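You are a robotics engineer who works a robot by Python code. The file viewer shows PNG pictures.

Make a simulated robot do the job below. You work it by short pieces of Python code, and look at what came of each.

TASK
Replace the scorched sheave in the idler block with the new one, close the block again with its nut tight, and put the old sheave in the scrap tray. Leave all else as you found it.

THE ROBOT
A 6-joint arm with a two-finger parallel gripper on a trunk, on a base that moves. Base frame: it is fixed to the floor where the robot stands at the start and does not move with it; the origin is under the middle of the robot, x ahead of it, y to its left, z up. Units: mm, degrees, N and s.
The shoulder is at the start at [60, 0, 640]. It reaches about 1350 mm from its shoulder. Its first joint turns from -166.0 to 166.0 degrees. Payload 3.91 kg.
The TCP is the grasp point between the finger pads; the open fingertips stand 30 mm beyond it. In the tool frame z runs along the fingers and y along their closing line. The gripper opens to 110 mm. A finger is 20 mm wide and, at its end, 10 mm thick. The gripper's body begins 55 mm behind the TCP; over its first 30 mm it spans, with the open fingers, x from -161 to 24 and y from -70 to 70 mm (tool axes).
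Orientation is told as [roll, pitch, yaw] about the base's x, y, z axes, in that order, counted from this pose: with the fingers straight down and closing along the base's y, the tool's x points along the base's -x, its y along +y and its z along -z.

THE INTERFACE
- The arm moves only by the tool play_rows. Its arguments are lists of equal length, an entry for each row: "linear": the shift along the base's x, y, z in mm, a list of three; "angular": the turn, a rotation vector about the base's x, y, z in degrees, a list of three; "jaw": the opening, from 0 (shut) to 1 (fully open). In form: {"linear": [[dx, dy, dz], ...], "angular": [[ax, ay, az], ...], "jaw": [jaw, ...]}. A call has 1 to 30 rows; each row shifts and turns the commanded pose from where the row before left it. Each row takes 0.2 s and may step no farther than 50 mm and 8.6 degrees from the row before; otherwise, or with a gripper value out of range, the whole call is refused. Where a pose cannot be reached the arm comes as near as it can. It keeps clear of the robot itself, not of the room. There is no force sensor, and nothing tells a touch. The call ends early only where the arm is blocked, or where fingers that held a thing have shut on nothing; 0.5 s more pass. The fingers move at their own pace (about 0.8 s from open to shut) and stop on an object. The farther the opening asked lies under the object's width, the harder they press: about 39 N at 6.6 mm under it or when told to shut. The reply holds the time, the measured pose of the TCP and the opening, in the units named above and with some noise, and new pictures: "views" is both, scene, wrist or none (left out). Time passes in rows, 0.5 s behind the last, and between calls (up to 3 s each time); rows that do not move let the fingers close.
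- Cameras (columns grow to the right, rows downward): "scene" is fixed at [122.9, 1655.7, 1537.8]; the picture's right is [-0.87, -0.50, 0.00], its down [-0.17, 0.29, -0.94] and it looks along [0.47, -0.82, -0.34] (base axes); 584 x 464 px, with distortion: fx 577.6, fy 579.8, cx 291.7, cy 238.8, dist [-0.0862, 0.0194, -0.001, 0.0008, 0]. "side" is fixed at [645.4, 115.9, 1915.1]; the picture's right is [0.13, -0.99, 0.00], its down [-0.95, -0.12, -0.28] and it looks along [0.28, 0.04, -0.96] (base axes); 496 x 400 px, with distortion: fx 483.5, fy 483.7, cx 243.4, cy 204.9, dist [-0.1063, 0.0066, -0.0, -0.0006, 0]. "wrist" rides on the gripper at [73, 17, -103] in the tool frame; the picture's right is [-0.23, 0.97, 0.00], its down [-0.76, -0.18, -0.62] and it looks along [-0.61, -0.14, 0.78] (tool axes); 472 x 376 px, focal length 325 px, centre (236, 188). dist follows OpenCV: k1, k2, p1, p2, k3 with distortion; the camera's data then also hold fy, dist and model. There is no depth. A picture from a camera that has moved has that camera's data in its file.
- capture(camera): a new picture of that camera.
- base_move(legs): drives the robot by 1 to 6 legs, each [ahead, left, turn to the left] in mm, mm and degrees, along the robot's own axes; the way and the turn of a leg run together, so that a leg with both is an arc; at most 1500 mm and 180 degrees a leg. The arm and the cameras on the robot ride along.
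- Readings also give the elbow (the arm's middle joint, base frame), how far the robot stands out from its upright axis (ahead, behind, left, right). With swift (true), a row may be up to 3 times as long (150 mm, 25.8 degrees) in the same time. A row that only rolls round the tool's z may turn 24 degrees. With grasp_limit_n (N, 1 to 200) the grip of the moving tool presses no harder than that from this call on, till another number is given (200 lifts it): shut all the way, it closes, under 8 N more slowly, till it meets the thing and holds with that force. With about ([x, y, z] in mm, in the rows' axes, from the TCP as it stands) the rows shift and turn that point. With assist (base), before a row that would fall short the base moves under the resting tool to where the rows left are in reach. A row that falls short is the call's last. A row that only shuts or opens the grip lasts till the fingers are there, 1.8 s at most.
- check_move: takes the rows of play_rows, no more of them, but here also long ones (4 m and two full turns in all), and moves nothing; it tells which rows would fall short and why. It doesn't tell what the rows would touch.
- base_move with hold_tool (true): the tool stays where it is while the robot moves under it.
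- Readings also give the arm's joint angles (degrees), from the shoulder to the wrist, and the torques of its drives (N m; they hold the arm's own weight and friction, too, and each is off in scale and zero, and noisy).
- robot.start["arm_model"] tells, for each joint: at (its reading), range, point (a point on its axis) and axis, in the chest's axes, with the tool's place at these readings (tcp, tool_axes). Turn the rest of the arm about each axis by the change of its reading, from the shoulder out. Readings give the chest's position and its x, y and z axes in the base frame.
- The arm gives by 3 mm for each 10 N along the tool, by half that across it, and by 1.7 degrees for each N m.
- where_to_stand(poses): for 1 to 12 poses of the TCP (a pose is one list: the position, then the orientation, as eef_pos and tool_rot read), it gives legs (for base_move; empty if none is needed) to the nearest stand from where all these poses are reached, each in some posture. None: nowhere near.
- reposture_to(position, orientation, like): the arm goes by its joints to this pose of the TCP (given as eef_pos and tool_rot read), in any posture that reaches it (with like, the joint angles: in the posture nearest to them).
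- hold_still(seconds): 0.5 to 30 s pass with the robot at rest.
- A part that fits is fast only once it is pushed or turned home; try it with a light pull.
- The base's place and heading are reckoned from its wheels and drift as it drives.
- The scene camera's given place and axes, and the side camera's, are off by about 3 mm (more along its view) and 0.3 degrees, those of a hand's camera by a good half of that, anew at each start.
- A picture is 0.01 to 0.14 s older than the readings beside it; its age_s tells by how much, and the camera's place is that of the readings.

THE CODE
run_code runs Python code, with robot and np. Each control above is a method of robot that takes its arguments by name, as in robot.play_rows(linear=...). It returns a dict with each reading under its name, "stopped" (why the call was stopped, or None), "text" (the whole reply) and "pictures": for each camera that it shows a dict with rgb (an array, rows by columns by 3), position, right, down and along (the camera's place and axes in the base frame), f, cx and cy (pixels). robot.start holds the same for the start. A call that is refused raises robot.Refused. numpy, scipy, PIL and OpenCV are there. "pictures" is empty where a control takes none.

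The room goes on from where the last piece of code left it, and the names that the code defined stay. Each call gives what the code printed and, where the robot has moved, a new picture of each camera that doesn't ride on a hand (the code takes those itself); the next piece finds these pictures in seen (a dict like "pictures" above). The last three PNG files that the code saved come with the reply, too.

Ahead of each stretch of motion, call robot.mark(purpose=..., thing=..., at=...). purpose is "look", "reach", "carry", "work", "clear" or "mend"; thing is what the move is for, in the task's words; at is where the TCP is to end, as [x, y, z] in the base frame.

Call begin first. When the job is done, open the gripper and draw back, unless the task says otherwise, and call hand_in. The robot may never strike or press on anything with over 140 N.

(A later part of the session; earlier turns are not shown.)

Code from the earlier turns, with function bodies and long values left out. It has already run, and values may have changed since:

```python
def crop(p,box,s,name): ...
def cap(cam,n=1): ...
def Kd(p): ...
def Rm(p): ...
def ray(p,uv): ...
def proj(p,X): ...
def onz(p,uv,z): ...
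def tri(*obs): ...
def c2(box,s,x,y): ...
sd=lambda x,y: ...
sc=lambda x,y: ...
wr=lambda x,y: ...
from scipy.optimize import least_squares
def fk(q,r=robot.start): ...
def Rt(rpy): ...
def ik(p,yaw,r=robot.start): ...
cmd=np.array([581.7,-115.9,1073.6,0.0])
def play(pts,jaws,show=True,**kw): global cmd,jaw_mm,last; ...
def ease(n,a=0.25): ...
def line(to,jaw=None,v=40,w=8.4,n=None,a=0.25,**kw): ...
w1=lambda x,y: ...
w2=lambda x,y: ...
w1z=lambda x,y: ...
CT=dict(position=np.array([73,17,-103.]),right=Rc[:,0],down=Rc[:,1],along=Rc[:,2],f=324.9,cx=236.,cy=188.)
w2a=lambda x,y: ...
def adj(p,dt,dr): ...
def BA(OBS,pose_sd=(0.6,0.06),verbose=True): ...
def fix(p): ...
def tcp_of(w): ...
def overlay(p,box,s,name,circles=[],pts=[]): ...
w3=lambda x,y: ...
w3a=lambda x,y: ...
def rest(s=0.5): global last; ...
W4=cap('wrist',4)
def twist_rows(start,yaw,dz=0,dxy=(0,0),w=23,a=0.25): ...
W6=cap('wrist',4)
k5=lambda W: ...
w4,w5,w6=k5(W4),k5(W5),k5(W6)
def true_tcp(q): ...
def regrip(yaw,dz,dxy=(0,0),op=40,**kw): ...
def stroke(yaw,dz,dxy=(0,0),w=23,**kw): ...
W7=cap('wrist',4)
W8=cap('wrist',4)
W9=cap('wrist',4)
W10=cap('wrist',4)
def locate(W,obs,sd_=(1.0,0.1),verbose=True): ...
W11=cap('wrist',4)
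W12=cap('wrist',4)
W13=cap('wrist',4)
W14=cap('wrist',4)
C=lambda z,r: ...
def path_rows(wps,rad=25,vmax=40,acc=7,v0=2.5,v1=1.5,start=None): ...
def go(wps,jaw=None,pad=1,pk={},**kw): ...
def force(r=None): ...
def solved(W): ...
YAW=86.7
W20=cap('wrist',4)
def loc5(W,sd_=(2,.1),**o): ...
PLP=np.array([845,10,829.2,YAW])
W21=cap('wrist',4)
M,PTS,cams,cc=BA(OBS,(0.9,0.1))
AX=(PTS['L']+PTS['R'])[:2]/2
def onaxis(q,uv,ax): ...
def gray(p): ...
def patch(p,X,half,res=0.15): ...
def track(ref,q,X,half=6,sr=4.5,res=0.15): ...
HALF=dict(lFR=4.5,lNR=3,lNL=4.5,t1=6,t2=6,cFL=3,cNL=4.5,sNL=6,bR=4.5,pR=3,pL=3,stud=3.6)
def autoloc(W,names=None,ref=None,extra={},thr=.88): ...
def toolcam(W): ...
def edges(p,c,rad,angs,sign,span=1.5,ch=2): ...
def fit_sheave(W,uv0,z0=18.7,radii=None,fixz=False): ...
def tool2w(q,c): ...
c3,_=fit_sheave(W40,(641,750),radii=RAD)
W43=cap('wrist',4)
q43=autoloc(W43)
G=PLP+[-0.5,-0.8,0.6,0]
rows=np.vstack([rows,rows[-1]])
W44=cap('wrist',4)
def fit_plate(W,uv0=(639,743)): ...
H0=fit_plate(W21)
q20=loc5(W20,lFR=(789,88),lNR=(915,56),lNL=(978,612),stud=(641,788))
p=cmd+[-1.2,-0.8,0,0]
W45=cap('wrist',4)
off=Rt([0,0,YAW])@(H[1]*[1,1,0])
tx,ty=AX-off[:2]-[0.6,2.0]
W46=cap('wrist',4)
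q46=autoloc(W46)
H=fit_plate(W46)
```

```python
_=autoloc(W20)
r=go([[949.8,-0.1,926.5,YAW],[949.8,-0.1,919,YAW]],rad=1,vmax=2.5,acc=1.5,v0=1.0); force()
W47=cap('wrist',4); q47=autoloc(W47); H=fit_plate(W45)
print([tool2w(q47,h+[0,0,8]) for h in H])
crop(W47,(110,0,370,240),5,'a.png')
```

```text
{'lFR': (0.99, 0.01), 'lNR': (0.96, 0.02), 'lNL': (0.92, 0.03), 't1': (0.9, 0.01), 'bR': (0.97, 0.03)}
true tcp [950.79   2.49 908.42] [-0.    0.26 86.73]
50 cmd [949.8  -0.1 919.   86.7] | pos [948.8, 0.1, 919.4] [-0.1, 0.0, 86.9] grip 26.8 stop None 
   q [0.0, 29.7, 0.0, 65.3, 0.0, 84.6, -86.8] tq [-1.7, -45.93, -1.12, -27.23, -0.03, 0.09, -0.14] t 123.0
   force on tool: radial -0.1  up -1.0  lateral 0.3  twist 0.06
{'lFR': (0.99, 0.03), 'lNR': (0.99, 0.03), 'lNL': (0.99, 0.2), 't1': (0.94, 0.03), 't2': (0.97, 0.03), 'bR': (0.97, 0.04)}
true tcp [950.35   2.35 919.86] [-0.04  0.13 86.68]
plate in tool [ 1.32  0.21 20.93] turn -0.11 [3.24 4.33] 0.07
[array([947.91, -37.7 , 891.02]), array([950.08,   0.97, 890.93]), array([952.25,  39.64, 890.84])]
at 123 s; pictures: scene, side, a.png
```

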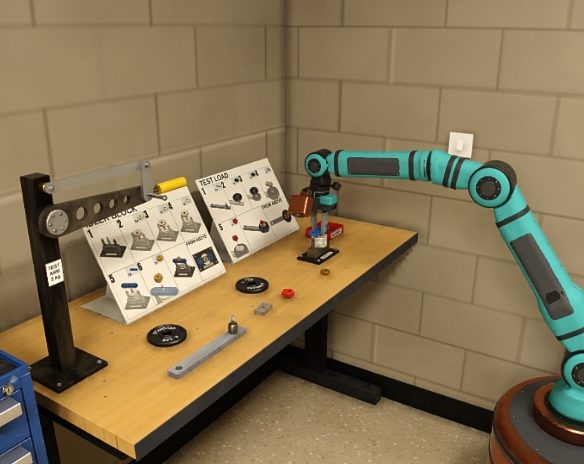

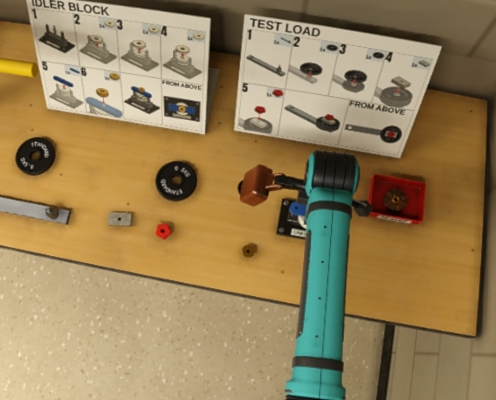

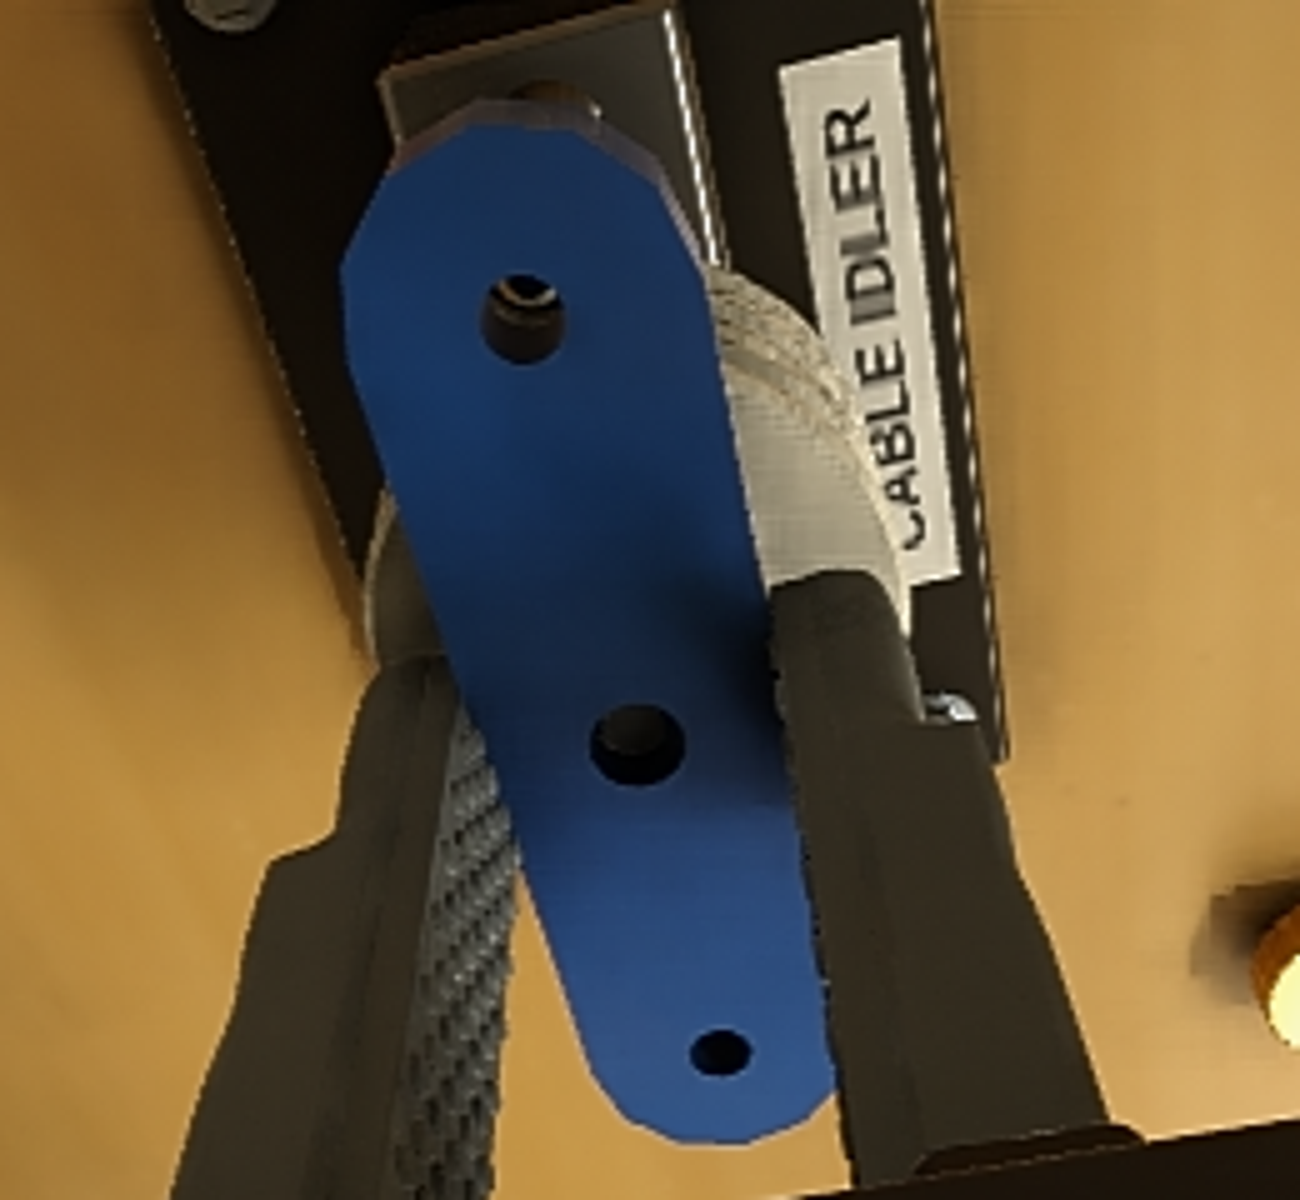

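```python
r=go([[950.1,0.2,916,YAW],[950.1,0.2,906.0,YAW]],rad=1,vmax=2.5,acc=1.5,v0=1.0); force()
W48=cap('wrist',4); q48=autoloc(W48)
crop(W48,(110,0,370,240),5,'a.png')
```

```text
51 cmd [950.1   0.2 906.   86.7] | pos [949.9, -0.3, 908.7] [0.0, 0.0, 86.9] grip 26.8 stop None 
   q [-0.1, 29.9, 0.0, 66.3, 0.0, 83.5, -86.7] tq [-1.11, -45.32, -1.21, -26.3, 0.1, -0.25, -0.25] t 124.6
   force on tool: radial -1.2  up 0.4  lateral -0.2  twist -0.05
{'lFR': (0.99, 0.1), 'lNR': (0.98, 0.19), 'lNL': (0.98, 0.07), 't1': (0.9, 0.11), 'bR': (0.95, 0.03)}
true tcp [951.03   2.78 907.72] [-0.03  0.01 86.66]
at 125 s; pictures: scene, side, a.png
```

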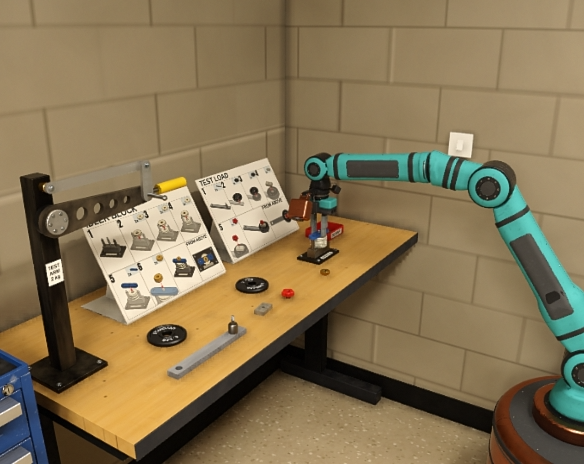

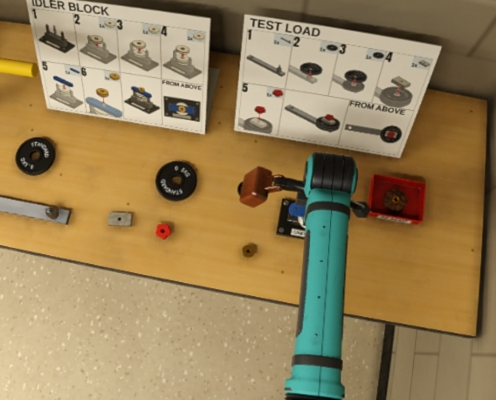

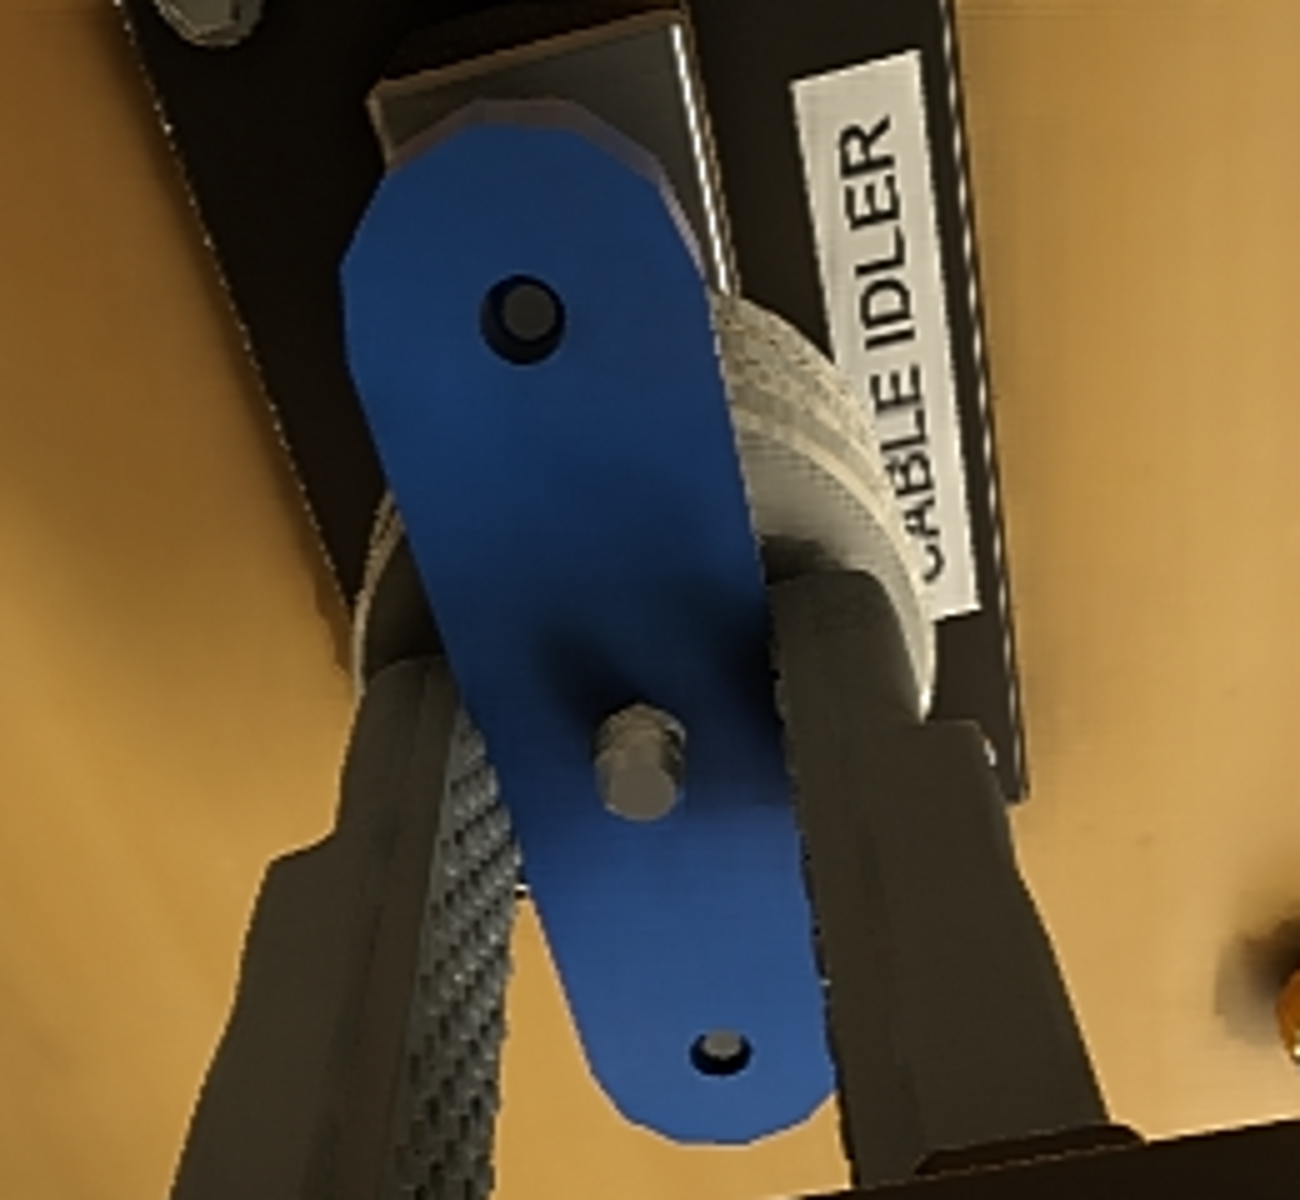

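```python
robot.mark(purpose='clear',thing='top plate',at=cmd[:3].tolist())
r=play([cmd],[46]); force()
W49=cap('wrist',4)
G=np.array([860,130,830.8,126])
robot.mark(purpose='reach',thing='nut on the bench',at=G[:3].tolist())
r=go([[*cmd[:2],968,YAW],[*G[:2],950,126],G],rad=[(35,50),(55,70)],acc=5); force()
W50=cap('wrist',4); print(tcp_of(W50))
crop(W49,(110,0,370,240),5,'a.png');crop(W50,(110,0,370,220),5,'b.png')
```

```text
52 cmd [950.1   0.2 906.   86.7] | pos [949.7, 0.5, 907.9] [0.0, 0.0, 86.9] grip 45.9 stop None 
   q [0.0, 29.9, 0.0, 66.3, 0.0, 83.5, -86.8] tq [-2.29, -45.95, -1.5, -26.96, 0.21, -0.08, -0.19] t 125.2
   force on tool: radial -0.7  up -0.7  lateral -0.7  twist 0.01
53 cmd [860.  130.  830.8 126. ] | pos [861.2, 129.4, 830.8] [0.1, 0.1, 125.7] grip 45.9 stop None 
   q [-9.3, 22.8, 0.0, 85.5, -0.2, 71.5, -116.4] tq [-2.65, -40.25, -1.18, -26.21, 0.15, 0.03, -0.22] t 128.9
   force on tool: radial -0.1  up -1.8  lateral -0.4  twist -0.02
(array([861.14, 131.43, 831.21]), array([  0.11,   0.13, 125.65]))
at 129 s; pictures: scene, side, a.png, b.png
```

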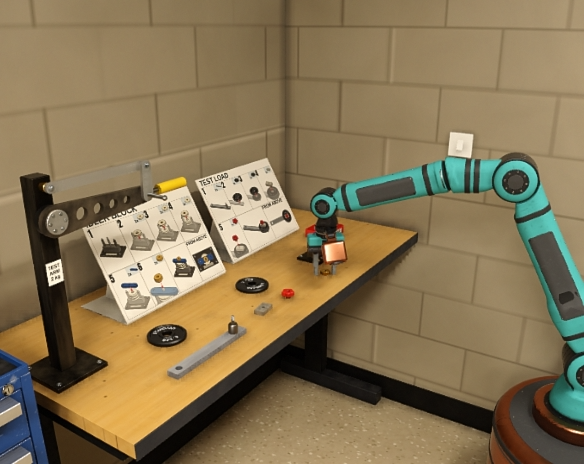

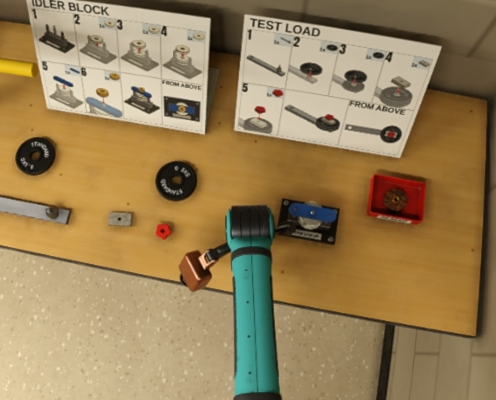

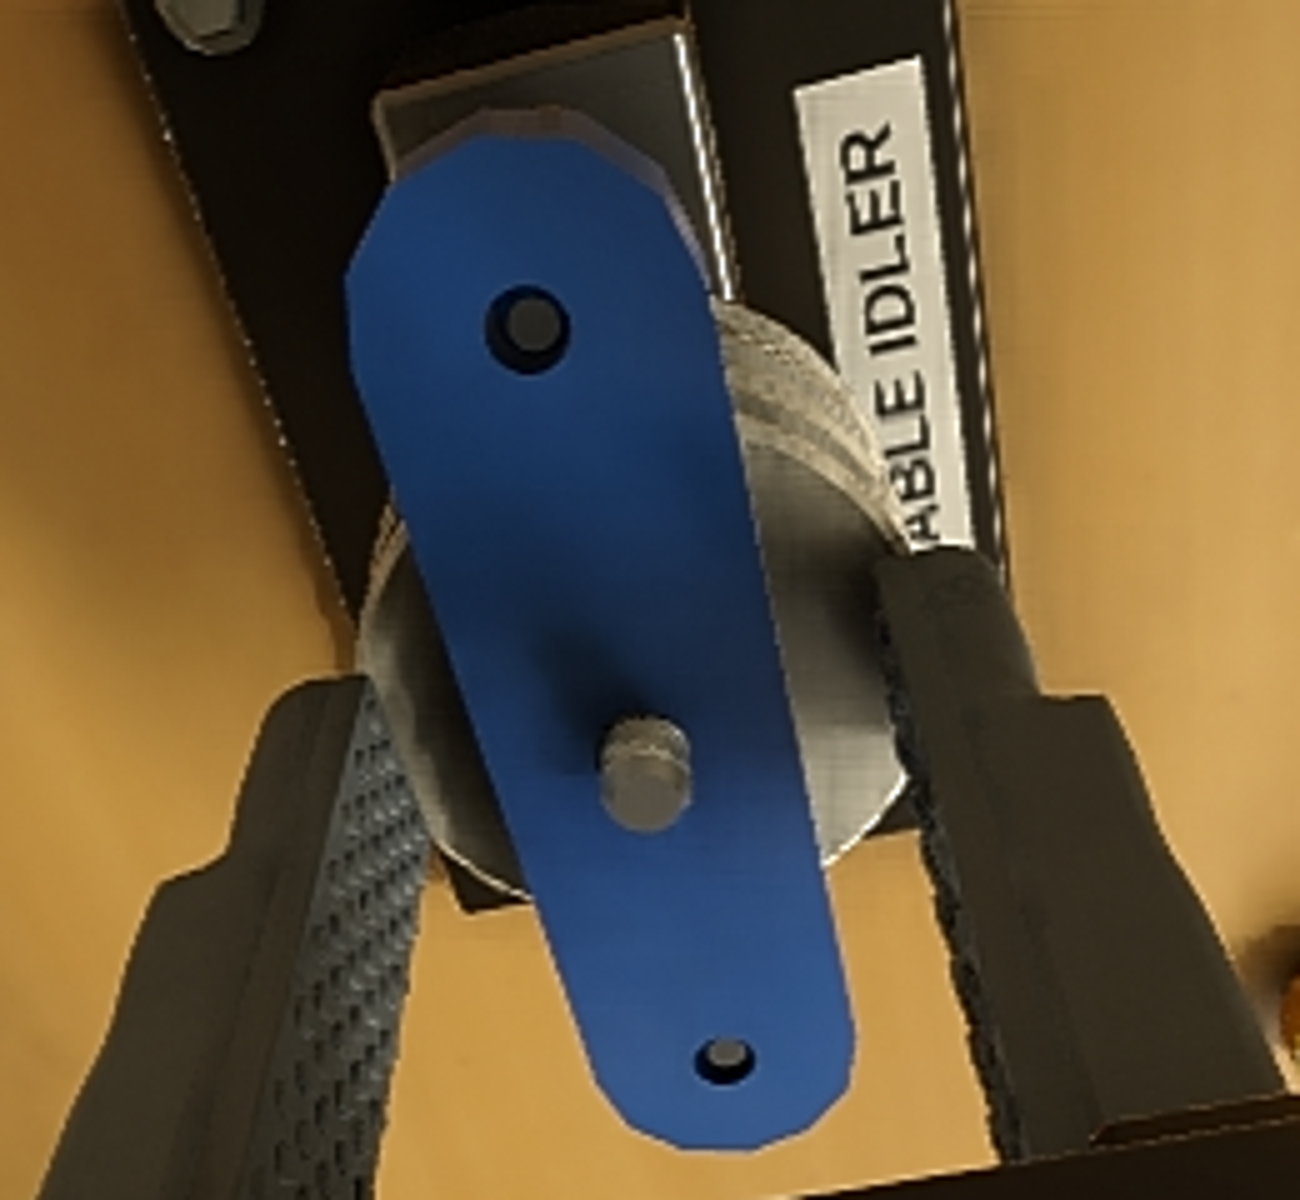

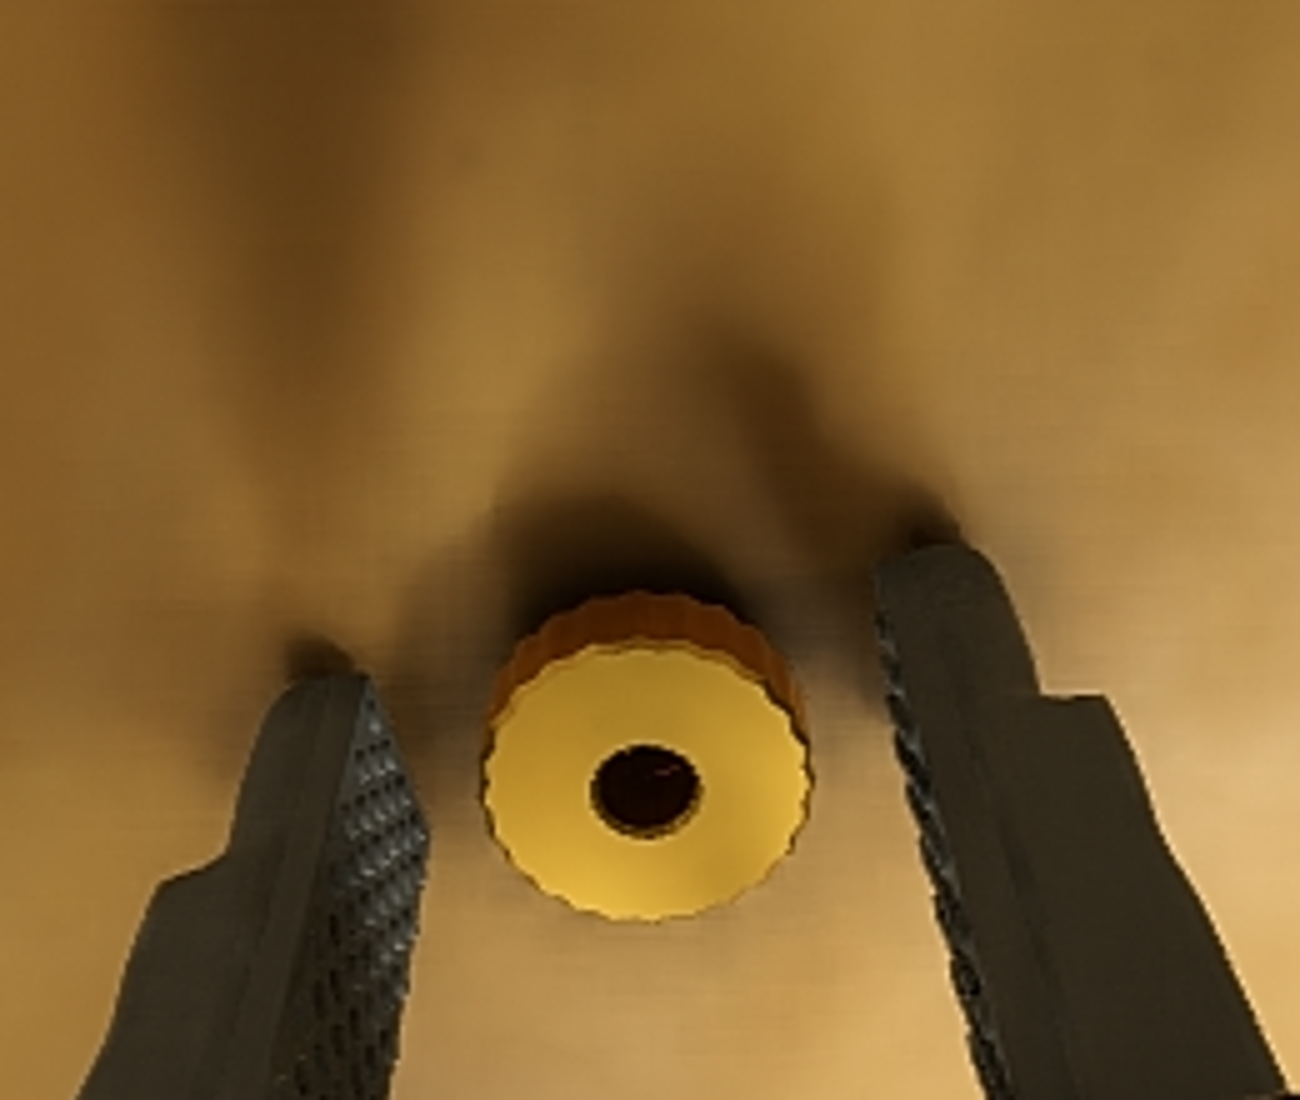

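```python
tc=fix(CT)
print(onz(tc,k5(W50)(647,791)[1],17.3),onz(tc,k5(W50)(641,777)[1],17.6))
p=cmd+[-0.9,0.7,0.4,0]
r=play([p,p],[38,0]); force()
W51=cap('wrist',4)
robot.mark(purpose='carry',thing='nut onto the stud',at=[950,0.3,924])
r=go([[*cmd[:2],955,126],[950,0.2,975,166],[950,0.2,929.5,166]],rad=[(75,55),(55,38)],acc=5,pad=2); force()
W52=cap('wrist',4); print(tcp_of(W52))
crop(W51,(110,0,370,220),5,'a.png');crop(W52,(110,0,370,220),5,'b.png')
```

```text
[-1.25  0.47 17.3 ] [ 0.13  0.23 17.6 ]
54 cmd [859.1 130.7 831.2 126. ] | pos [858.2, 131.9, 831.5] [0.2, 0.1, 125.8] grip 28.8 stop None 
   q [-9.4, 22.7, 0.0, 85.6, -0.2, 71.6, -116.3] tq [-2.19, -39.99, -1.6, -26.24, 0.19, 0.21, -0.18] t 129.8
   force on tool: radial 0.5  up -2.0  lateral -0.6  twist 0.02
55 cmd [950.    0.2 929.5 166. ] | pos [951.9, 0.1, 929.8] [0.1, -0.1, 165.7] grip 28.8 stop None 
   q [-0.1, 29.9, 0.0, 63.9, -0.1, 86.0, -165.6] tq [-2.72, -46.5, -1.2, -27.11, 0.07, 0.1, -0.15] t 133.5
   force on tool: radial 0.1  up -1.0  lateral -0.1  twist 0.05
(array([950.57,   2.9 , 930.43]), array([  0.05,  -0.03, 165.55]))
at 134 s; pictures: scene, side, a.png, b.png
```

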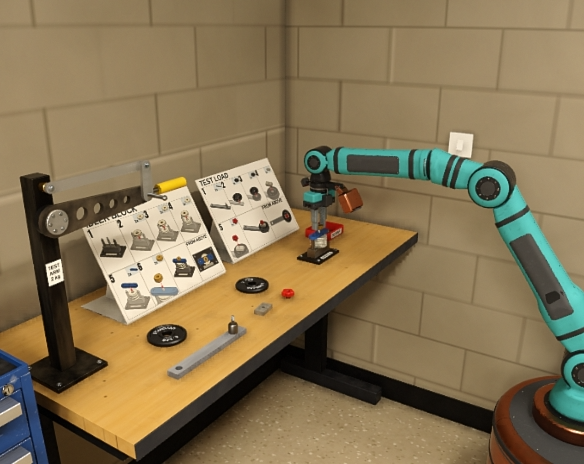

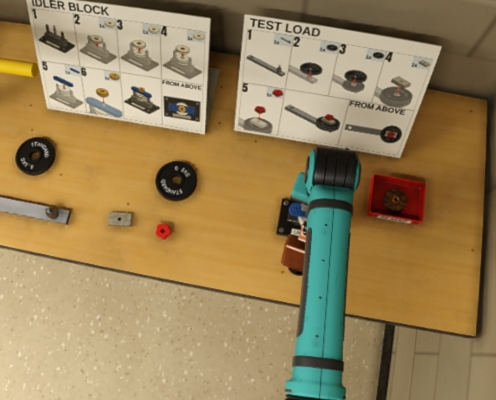

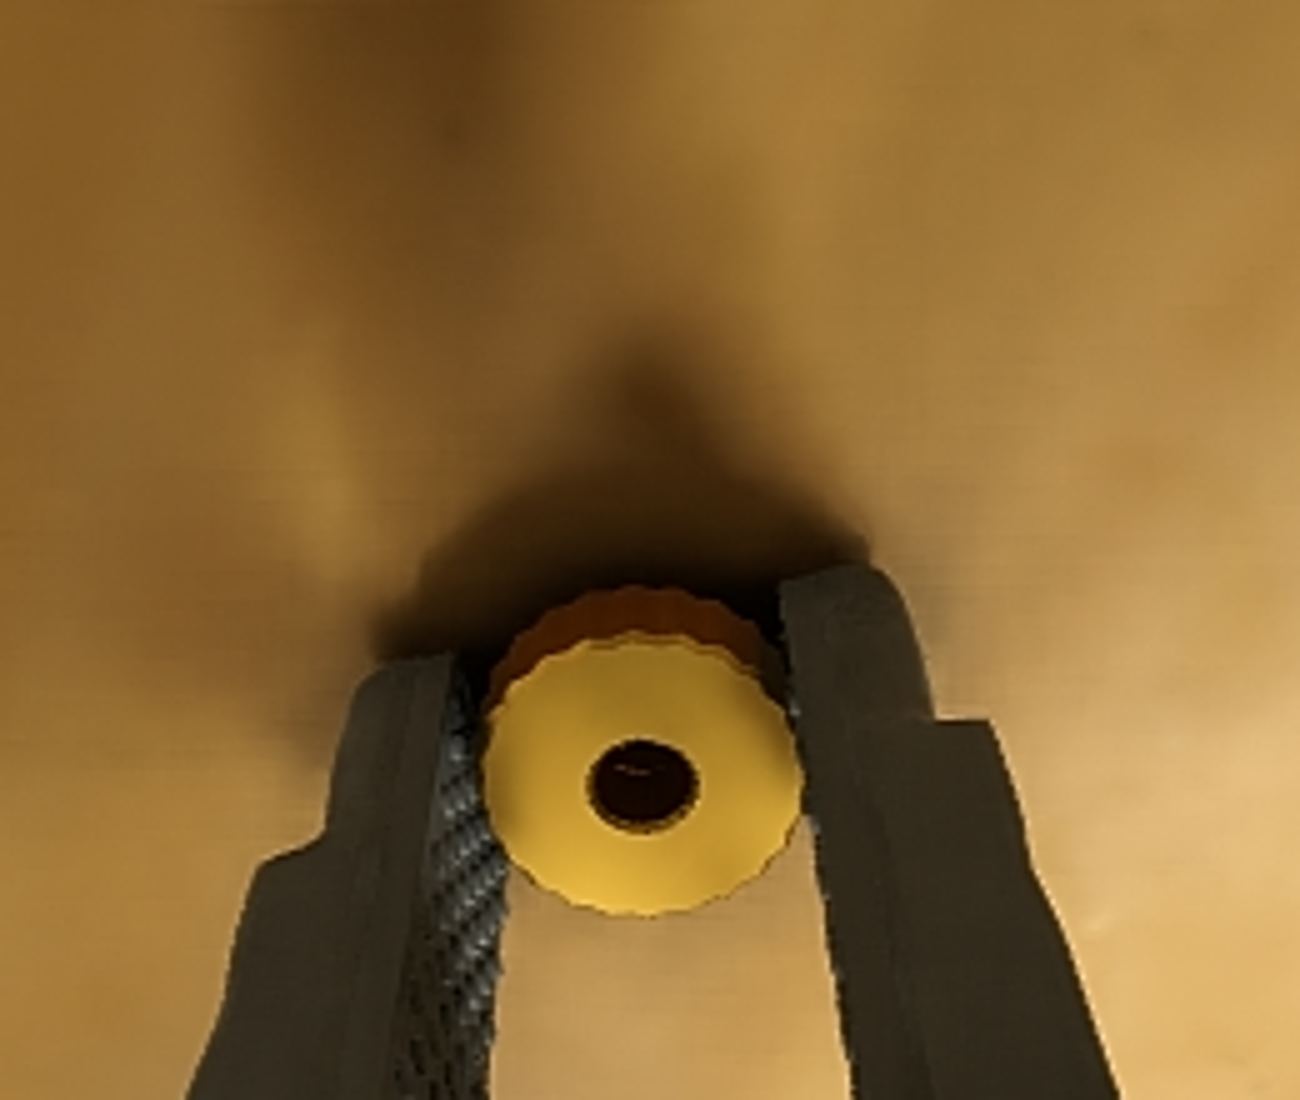

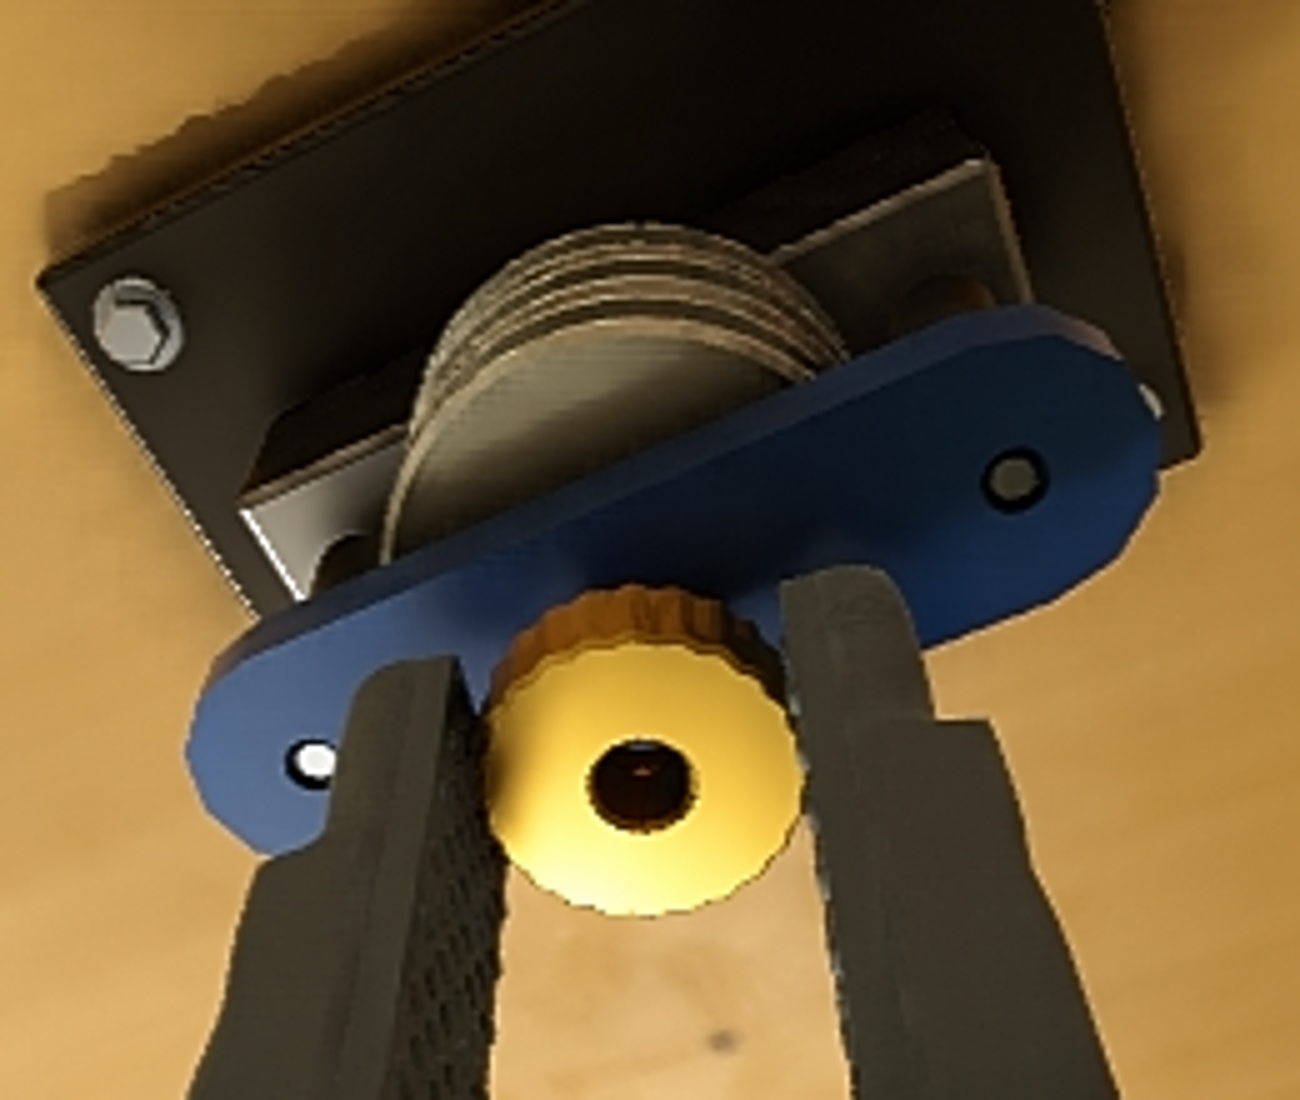

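```python
q6=solved(W6); q4=solved(W4)
PTS['cNR']=onz(q6,w6(1217,482)[1],810.8)
HALF.update(sFL=6,sFR=6,cFR=4,bL=4.5,knot=7,cNR=4)
N166=['sFL','cFL','bL','bR','knot','pR','cNR']; Nm166=['sFL','sFR','cFR','bL','bR','pL','pR']
def L166(W): return autoloc(W,N166,q6,thr=.8)
def Lm166(W): return autoloc(W,Nm166,q4,thr=.8)
def nut_uv(W):
    p=toolcam(W); c=onz(p,k5(W)(640,775)[1],17.6); rad=4.9
    for it in range(3):
        E=edges(p,c,rad,np.arange(0,360,8),1,2.5 if it==0 else 1.0,ch=0); Pn=np.array([onz(p,u,17.6)[:2] for u in E])
        s=least_squares(lambda x:np.linalg.norm(Pn-x[:2],axis=1)-x[2],np.r_[c[:2],rad],loss='soft_l1',f_scale=.1); c[:2]=s.x[:2]; rad=s.x[2]
    return proj(p,c)[0]
for W,Lf in [(W4,Lm166),(W6,L166),(W7,Lm166),(W8,L166),(W9,Lm166),(W10,L166),(W11,Lm166),(W12,L166),(W13,Lm166),(W14,L166)]:
    q=Lf(W); print('      nut top',onaxis(q,nut_uv(W),AX))
q52=L166(W52); cn=onz(tc,nut_uv(W52),17.6); print(cn,'nut bottom',tool2w(q52,cn+[0,0,14]),AX)
```

```text
{'sFL': (1.0, 0.01), 'sFR': (1.0, 0.01), 'cFR': (1.0, 0.01), 'bL': (1.0, 0.01), 'bR': (1.0, 0.01), 'pL': (1.0, 0.01), 'pR': (1.0, 0.0)}
true tcp [949.31   1.35 919.79] [  -0.01    0.04 -166.2 ]
      nut top [950.33   1.39 901.25]
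{'sFL': (1.0, 0.01), 'cFL': (1.0, 0.01), 'bL': (1.0, 0.01), 'bR': (1.0, 0.01), 'knot': (1.0, 0.02), 'pR': (1.0, 0.0), 'cNR': (1.0, 0.01)}
true tcp [949.49   2.   920.84] [  0.09  -0.12 166.16]
      nut top [950.4    1.52 902.43]
{'sFL': (0.98, 0.04), 'sFR': (0.98, 0.03), 'cFR': (0.99, 0.03), 'bL': (0.99, 0.01), 'bR': (0.96, 0.02), 'pL': (0.91, 0.07), 'pR': (0.96, 0.03)}
true tcp [949.26   1.41 919.21] [   0.07   -0.02 -166.18]
      nut top [950.33   1.42 902.48]
{'sFL': (0.98, 0.08), 'cFL': (0.99, 0.09), 'bL': (0.99, 0.08), 'bR': (0.94, 0.25), 'knot': (1.0, 0.15), 'pR': (0.96, 0.04), 'cNR': (0.99, 0.05)}
true tcp [949.31   1.84 920.27] [ -0.08  -0.11 165.6 ]
      nut top [950.33   1.37 903.62]
{'sFL': (0.98, 0.09), 'sFR': (0.93, 0.05), 'cFR': (0.99, 0.05), 'bL': (0.98, 0.19), 'bR': (0.95, 0.2), 'pL': (0.96, 0.1), 'pR': (0.97, 0.09)}
true tcp [949.9   1.6 921.8] [   0.17    0.05 -166.02]
      nut top [950.33   1.42 903.56]
{'sFL': (0.96, 0.01), 'cFL': (0.99, 0.02), 'bL': (0.99, 0.04), 'bR': (0.98, 0.08), 'knot': (1.0, 0.08), 'pR': (0.97, 0.17), 'cNR': (0.99, 0.04)}
true tcp [949.89   1.73 922.94] [ -0.1    0.17 165.87]
      nut top [950.36   1.44 904.73]
{'sFL': (0.96, 0.01), 'sFR': (0.9, 0.1), 'cFR': (1.0, 0.11), 'bL': (0.99, 0.02), 'bR': (0.95, 0.32), 'pL': (0.91, 0.04), 'pR': (0.95, 0.08)}
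true tcp [949.95   1.6  922.37] [   0.03   -0.17 -166.09]
      nut top [950.33   1.5  904.8 ]
{'sFL': (0.95, 0.13), 'cFL': (0.99, 0.18), 'bL': (0.97, 0.13), 'bR': (0.96, 0.32), 'knot': (1.0, 0.05), 'pR': (0.94, 0.05), 'cNR': (0.99, 0.05)}
true tcp [949.98   1.82 923.5 ] [ -0.05  -0.02 165.76]
      nut top [950.4    1.51 905.96]
{'sFL': (0.97, 0.15), 'sFR': (0.93, 0.08), 'cFR': (0.99, 0.37), 'bL': (0.98, 0.09), 'bR': (0.95, 0.55), 'pL': (0.95, 0.07), 'pR': (0.97, 0.1)}
true tcp [950.27   1.71 923.39] [   0.11   -0.   -166.08]
      nut top [950.33   1.48 906.  ]
{'sFL': (0.95, 0.18), 'cFL': (0.99, 0.08), 'bL': (0.97, 0.08), 'bR': (0.97, 0.03), 'knot': (1.0, 0.17), 'pR': (0.96, 0.26), 'cNR': (0.99, 0.23)}
true tcp [950.27   1.87 927.58] [  0.03  -0.2  166.03]
      nut top [950.43   1.59 910.6 ]
{'sFL': (0.95, 0.05), 'cFL': (0.98, 0.05), 'bL': (0.98, 0.2), 'bR': (0.95, 0.03), 'knot': (1.0, 0.25), 'pR': (0.89, 0.06), 'cNR': (0.99, 0.02)}
true tcp [950.11   2.44 930.67] [  0.1   -0.05 165.64]
[-0.97  0.07 17.6 ] nut bottom [949.12   2.57 899.07] [950.33   1.37]
at 134 s; pictures: none, as the robot has not moved
```

```python
r=go([[951.0,-0.7,928,166],[951.0,-0.7,921,166]],rad=1,vmax=2.2,acc=1.5,v0=1.0); force()
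W53=cap('wrist',4); q53=L166(W53); cn=onz(tc,nut_uv(W53),17.6); print(cn,'nut bottom',tool2w(q53,cn+[0,0,14]),AX,onaxis(q53,nut_uv(W53),AX))
crop(W53,(110,0,370,220),5,'a.png')
```

```text
56 cmd [951.   -0.7 921.  166. ] | pos [951.7, -1.2, 922.5] [0.2, -0.1, 165.7] grip 28.8 stop None 
   q [0.0, 30.0, 0.0, 64.5, -0.1, 85.4, -165.7] tq [-3.74, -45.44, -0.86, -28.6, 0.53, 0.04, -0.18] t 134.8
   force on tool: radial -0.9  up -2.1  lateral -2.1  twist 0.02
{'sFL': (0.95, 0.06), 'cFL': (0.99, 0.2), 'bL': (0.98, 0.06), 'bR': (0.96, 0.07), 'knot': (1.0, 0.12), 'pR': (0.91, 0.06), 'cNR': (0.99, 0.07)}
true tcp [951.16   1.6  923.47] [  0.22  -0.12 165.66]
[-1.17  0.12 17.6 ] nut bottom [949.9    1.67 891.87] [950.33   1.37] [950.39   1.5  906.63]
at 135 s; pictures: scene, side, a.png
```

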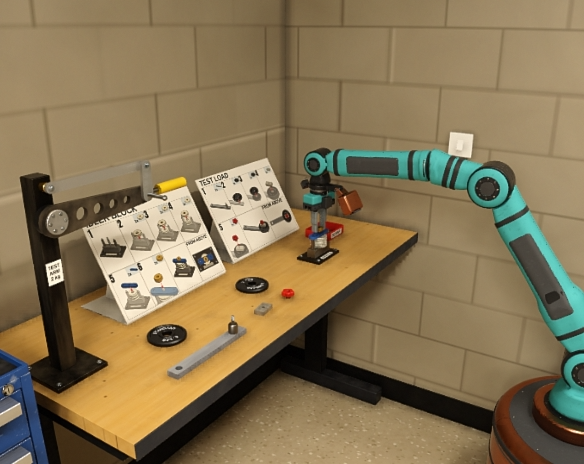

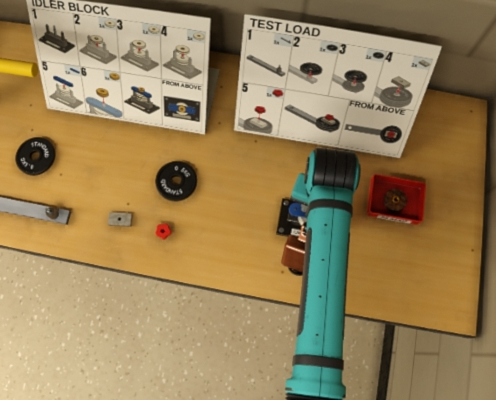

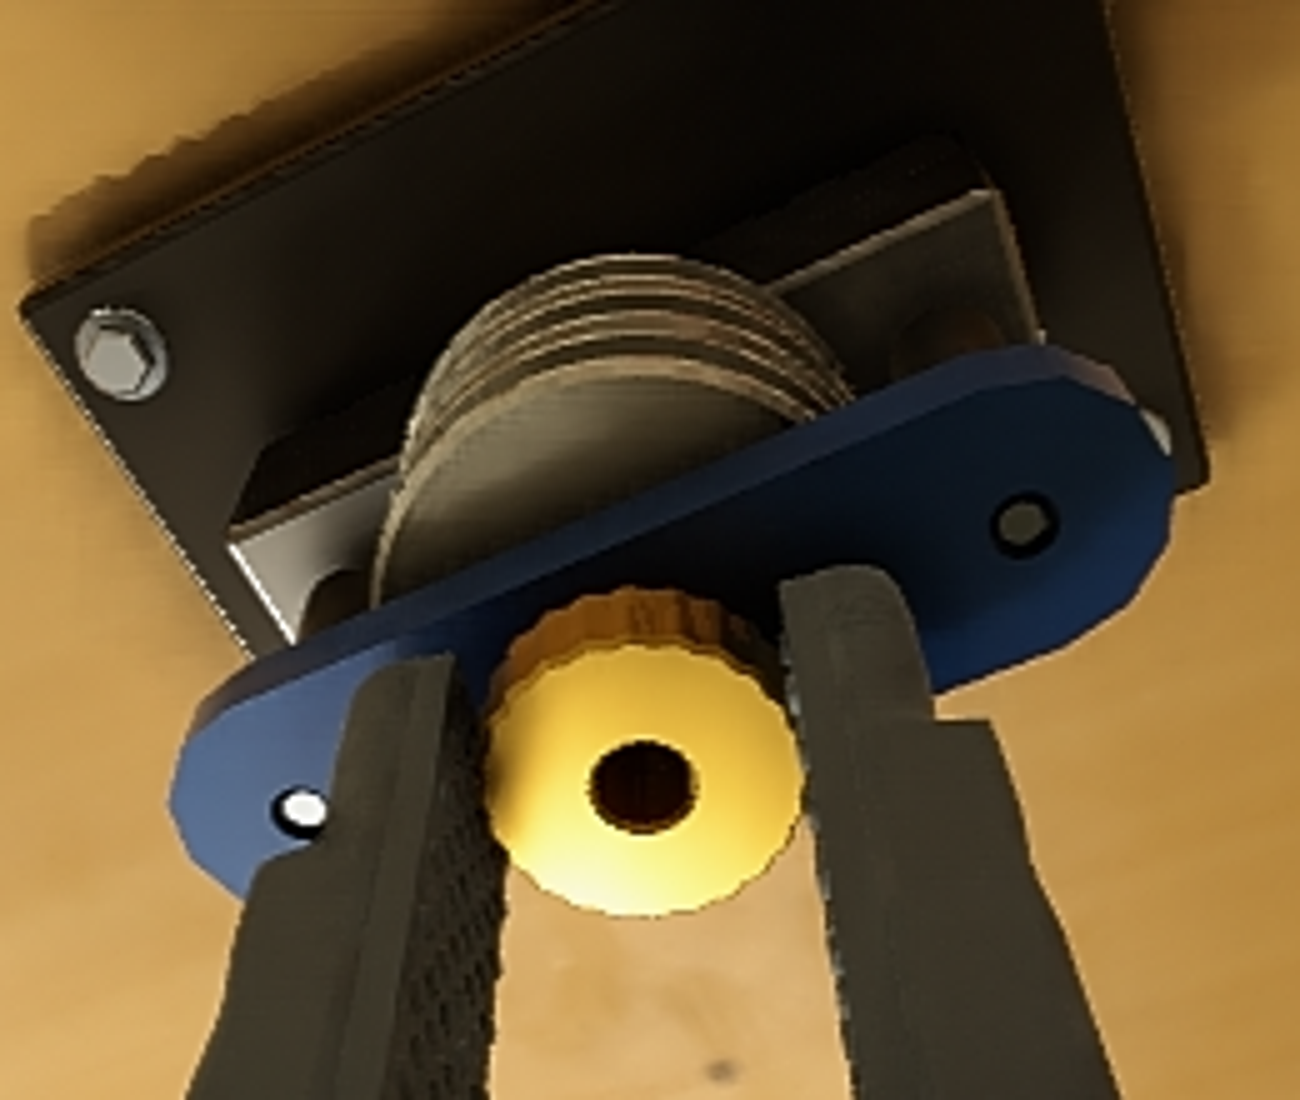

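```python
robot.mark(purpose='work',thing='nut of the idler block (screw on tight)',at=[950.2,0,918])
o=np.array([-0.8,0,0]); cen=cmd[:3]+Rt([0,0,166])@o
n=26; s=ease(n,0.15); yw=166-180*s
rows=np.array([np.r_[cen-Rt([0,0,y])@o+[0,0,-1.8*min(1,(i+1)/3)-0.63*s[i]],y] for i,y in enumerate(yw)])
r=play(rows,[0]*n); force()
W54=cap('wrist',4)
crop(W54,(110,0,370,220),5,'a.png')
```

```text
57 cmd [949.45  -0.31 918.57 -14.  ] | pos [948.3, 1.0, 922.0] [0.0, 0.3, -13.6] grip 28.6 stop None 
   q [0.0, 29.8, 0.0, 64.9, 0.1, 85.3, 13.5] tq [-1.45, -43.97, -1.29, -25.79, -0.33, -0.96, -0.24] t 140.4
   force on tool: radial -4.0  up 2.0  lateral 1.7  twist -0.04
at 140 s; pictures: scene, side, a.png
```

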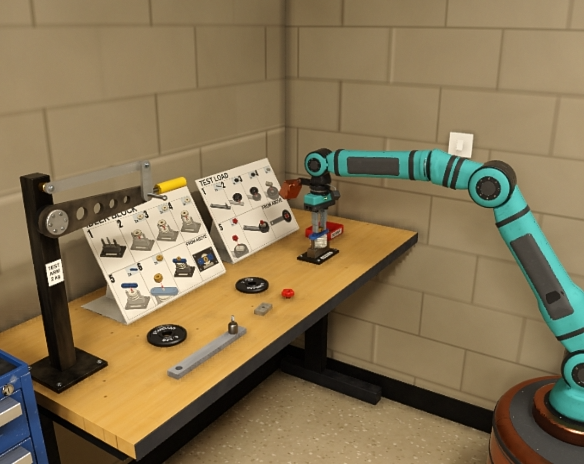

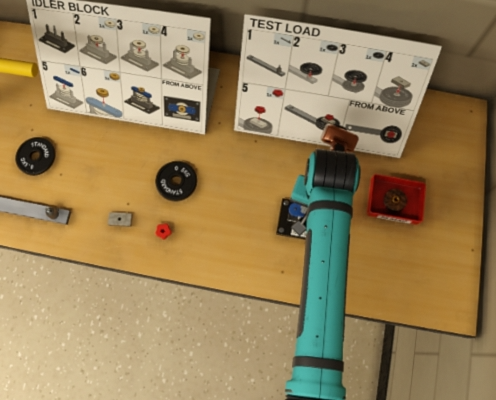

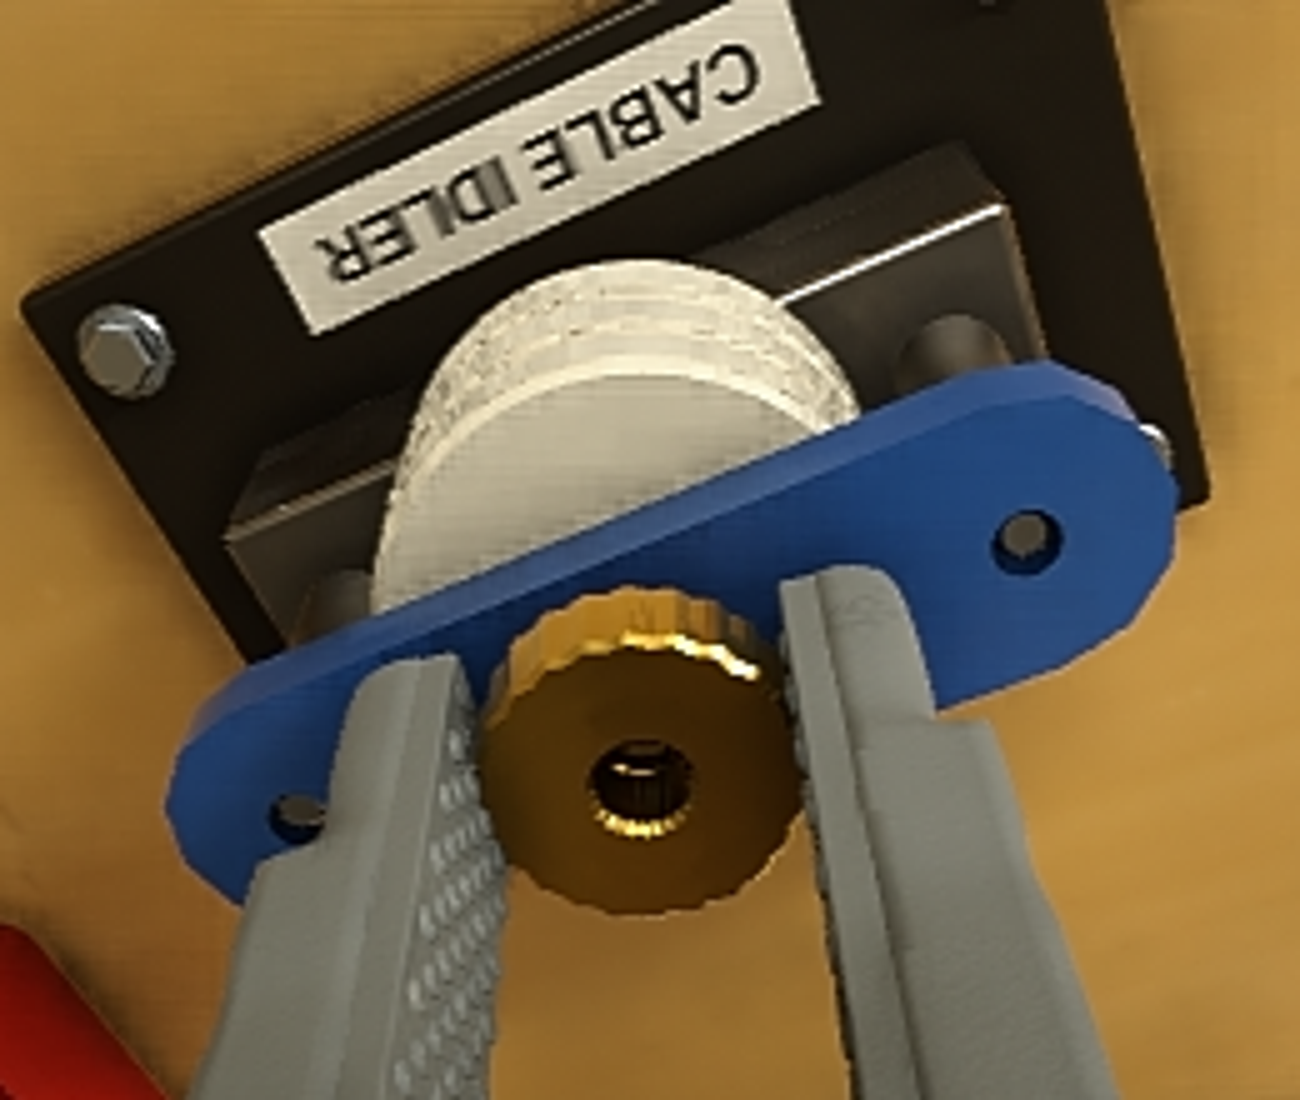

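```python
r=stroke(-166,-0.55,(1.2,0.2),w=18); force()
W55=cap('wrist',4); q55=Lm166(W55); print('nut top',onaxis(q55,nut_uv(W55),AX))
crop(W55,(110,0,370,220),5,'a.png')
```

```text
58 cmd [ 950.65   -0.11  918.02 -166.  ] | pos [951.5, 0.4, 922.4] [0.2, 0.2, -165.8] grip 28.6 stop None 
   q [-0.1, 29.9, 0.0, 64.9, -0.2, 84.8, 165.9] tq [-3.52, -44.09, -1.27, -24.41, 0.47, 1.06, -0.23] t 143.1
   force on tool: radial 4.1  up 2.3  lateral -1.8  twist -0.03
{'sFL': (0.96, 0.45), 'sFR': (0.95, 0.2), 'cFR': (0.99, 0.46), 'bL': (0.99, 0.16), 'bR': (0.97, 0.06), 'pL': (0.93, 0.13), 'pR': (0.9, 0.09)}
true tcp [950.89   1.82 922.24] [   0.16    0.29 -165.43]
nut top [950.33   1.37 905.37]
at 143 s; pictures: scene, side, a.png
```

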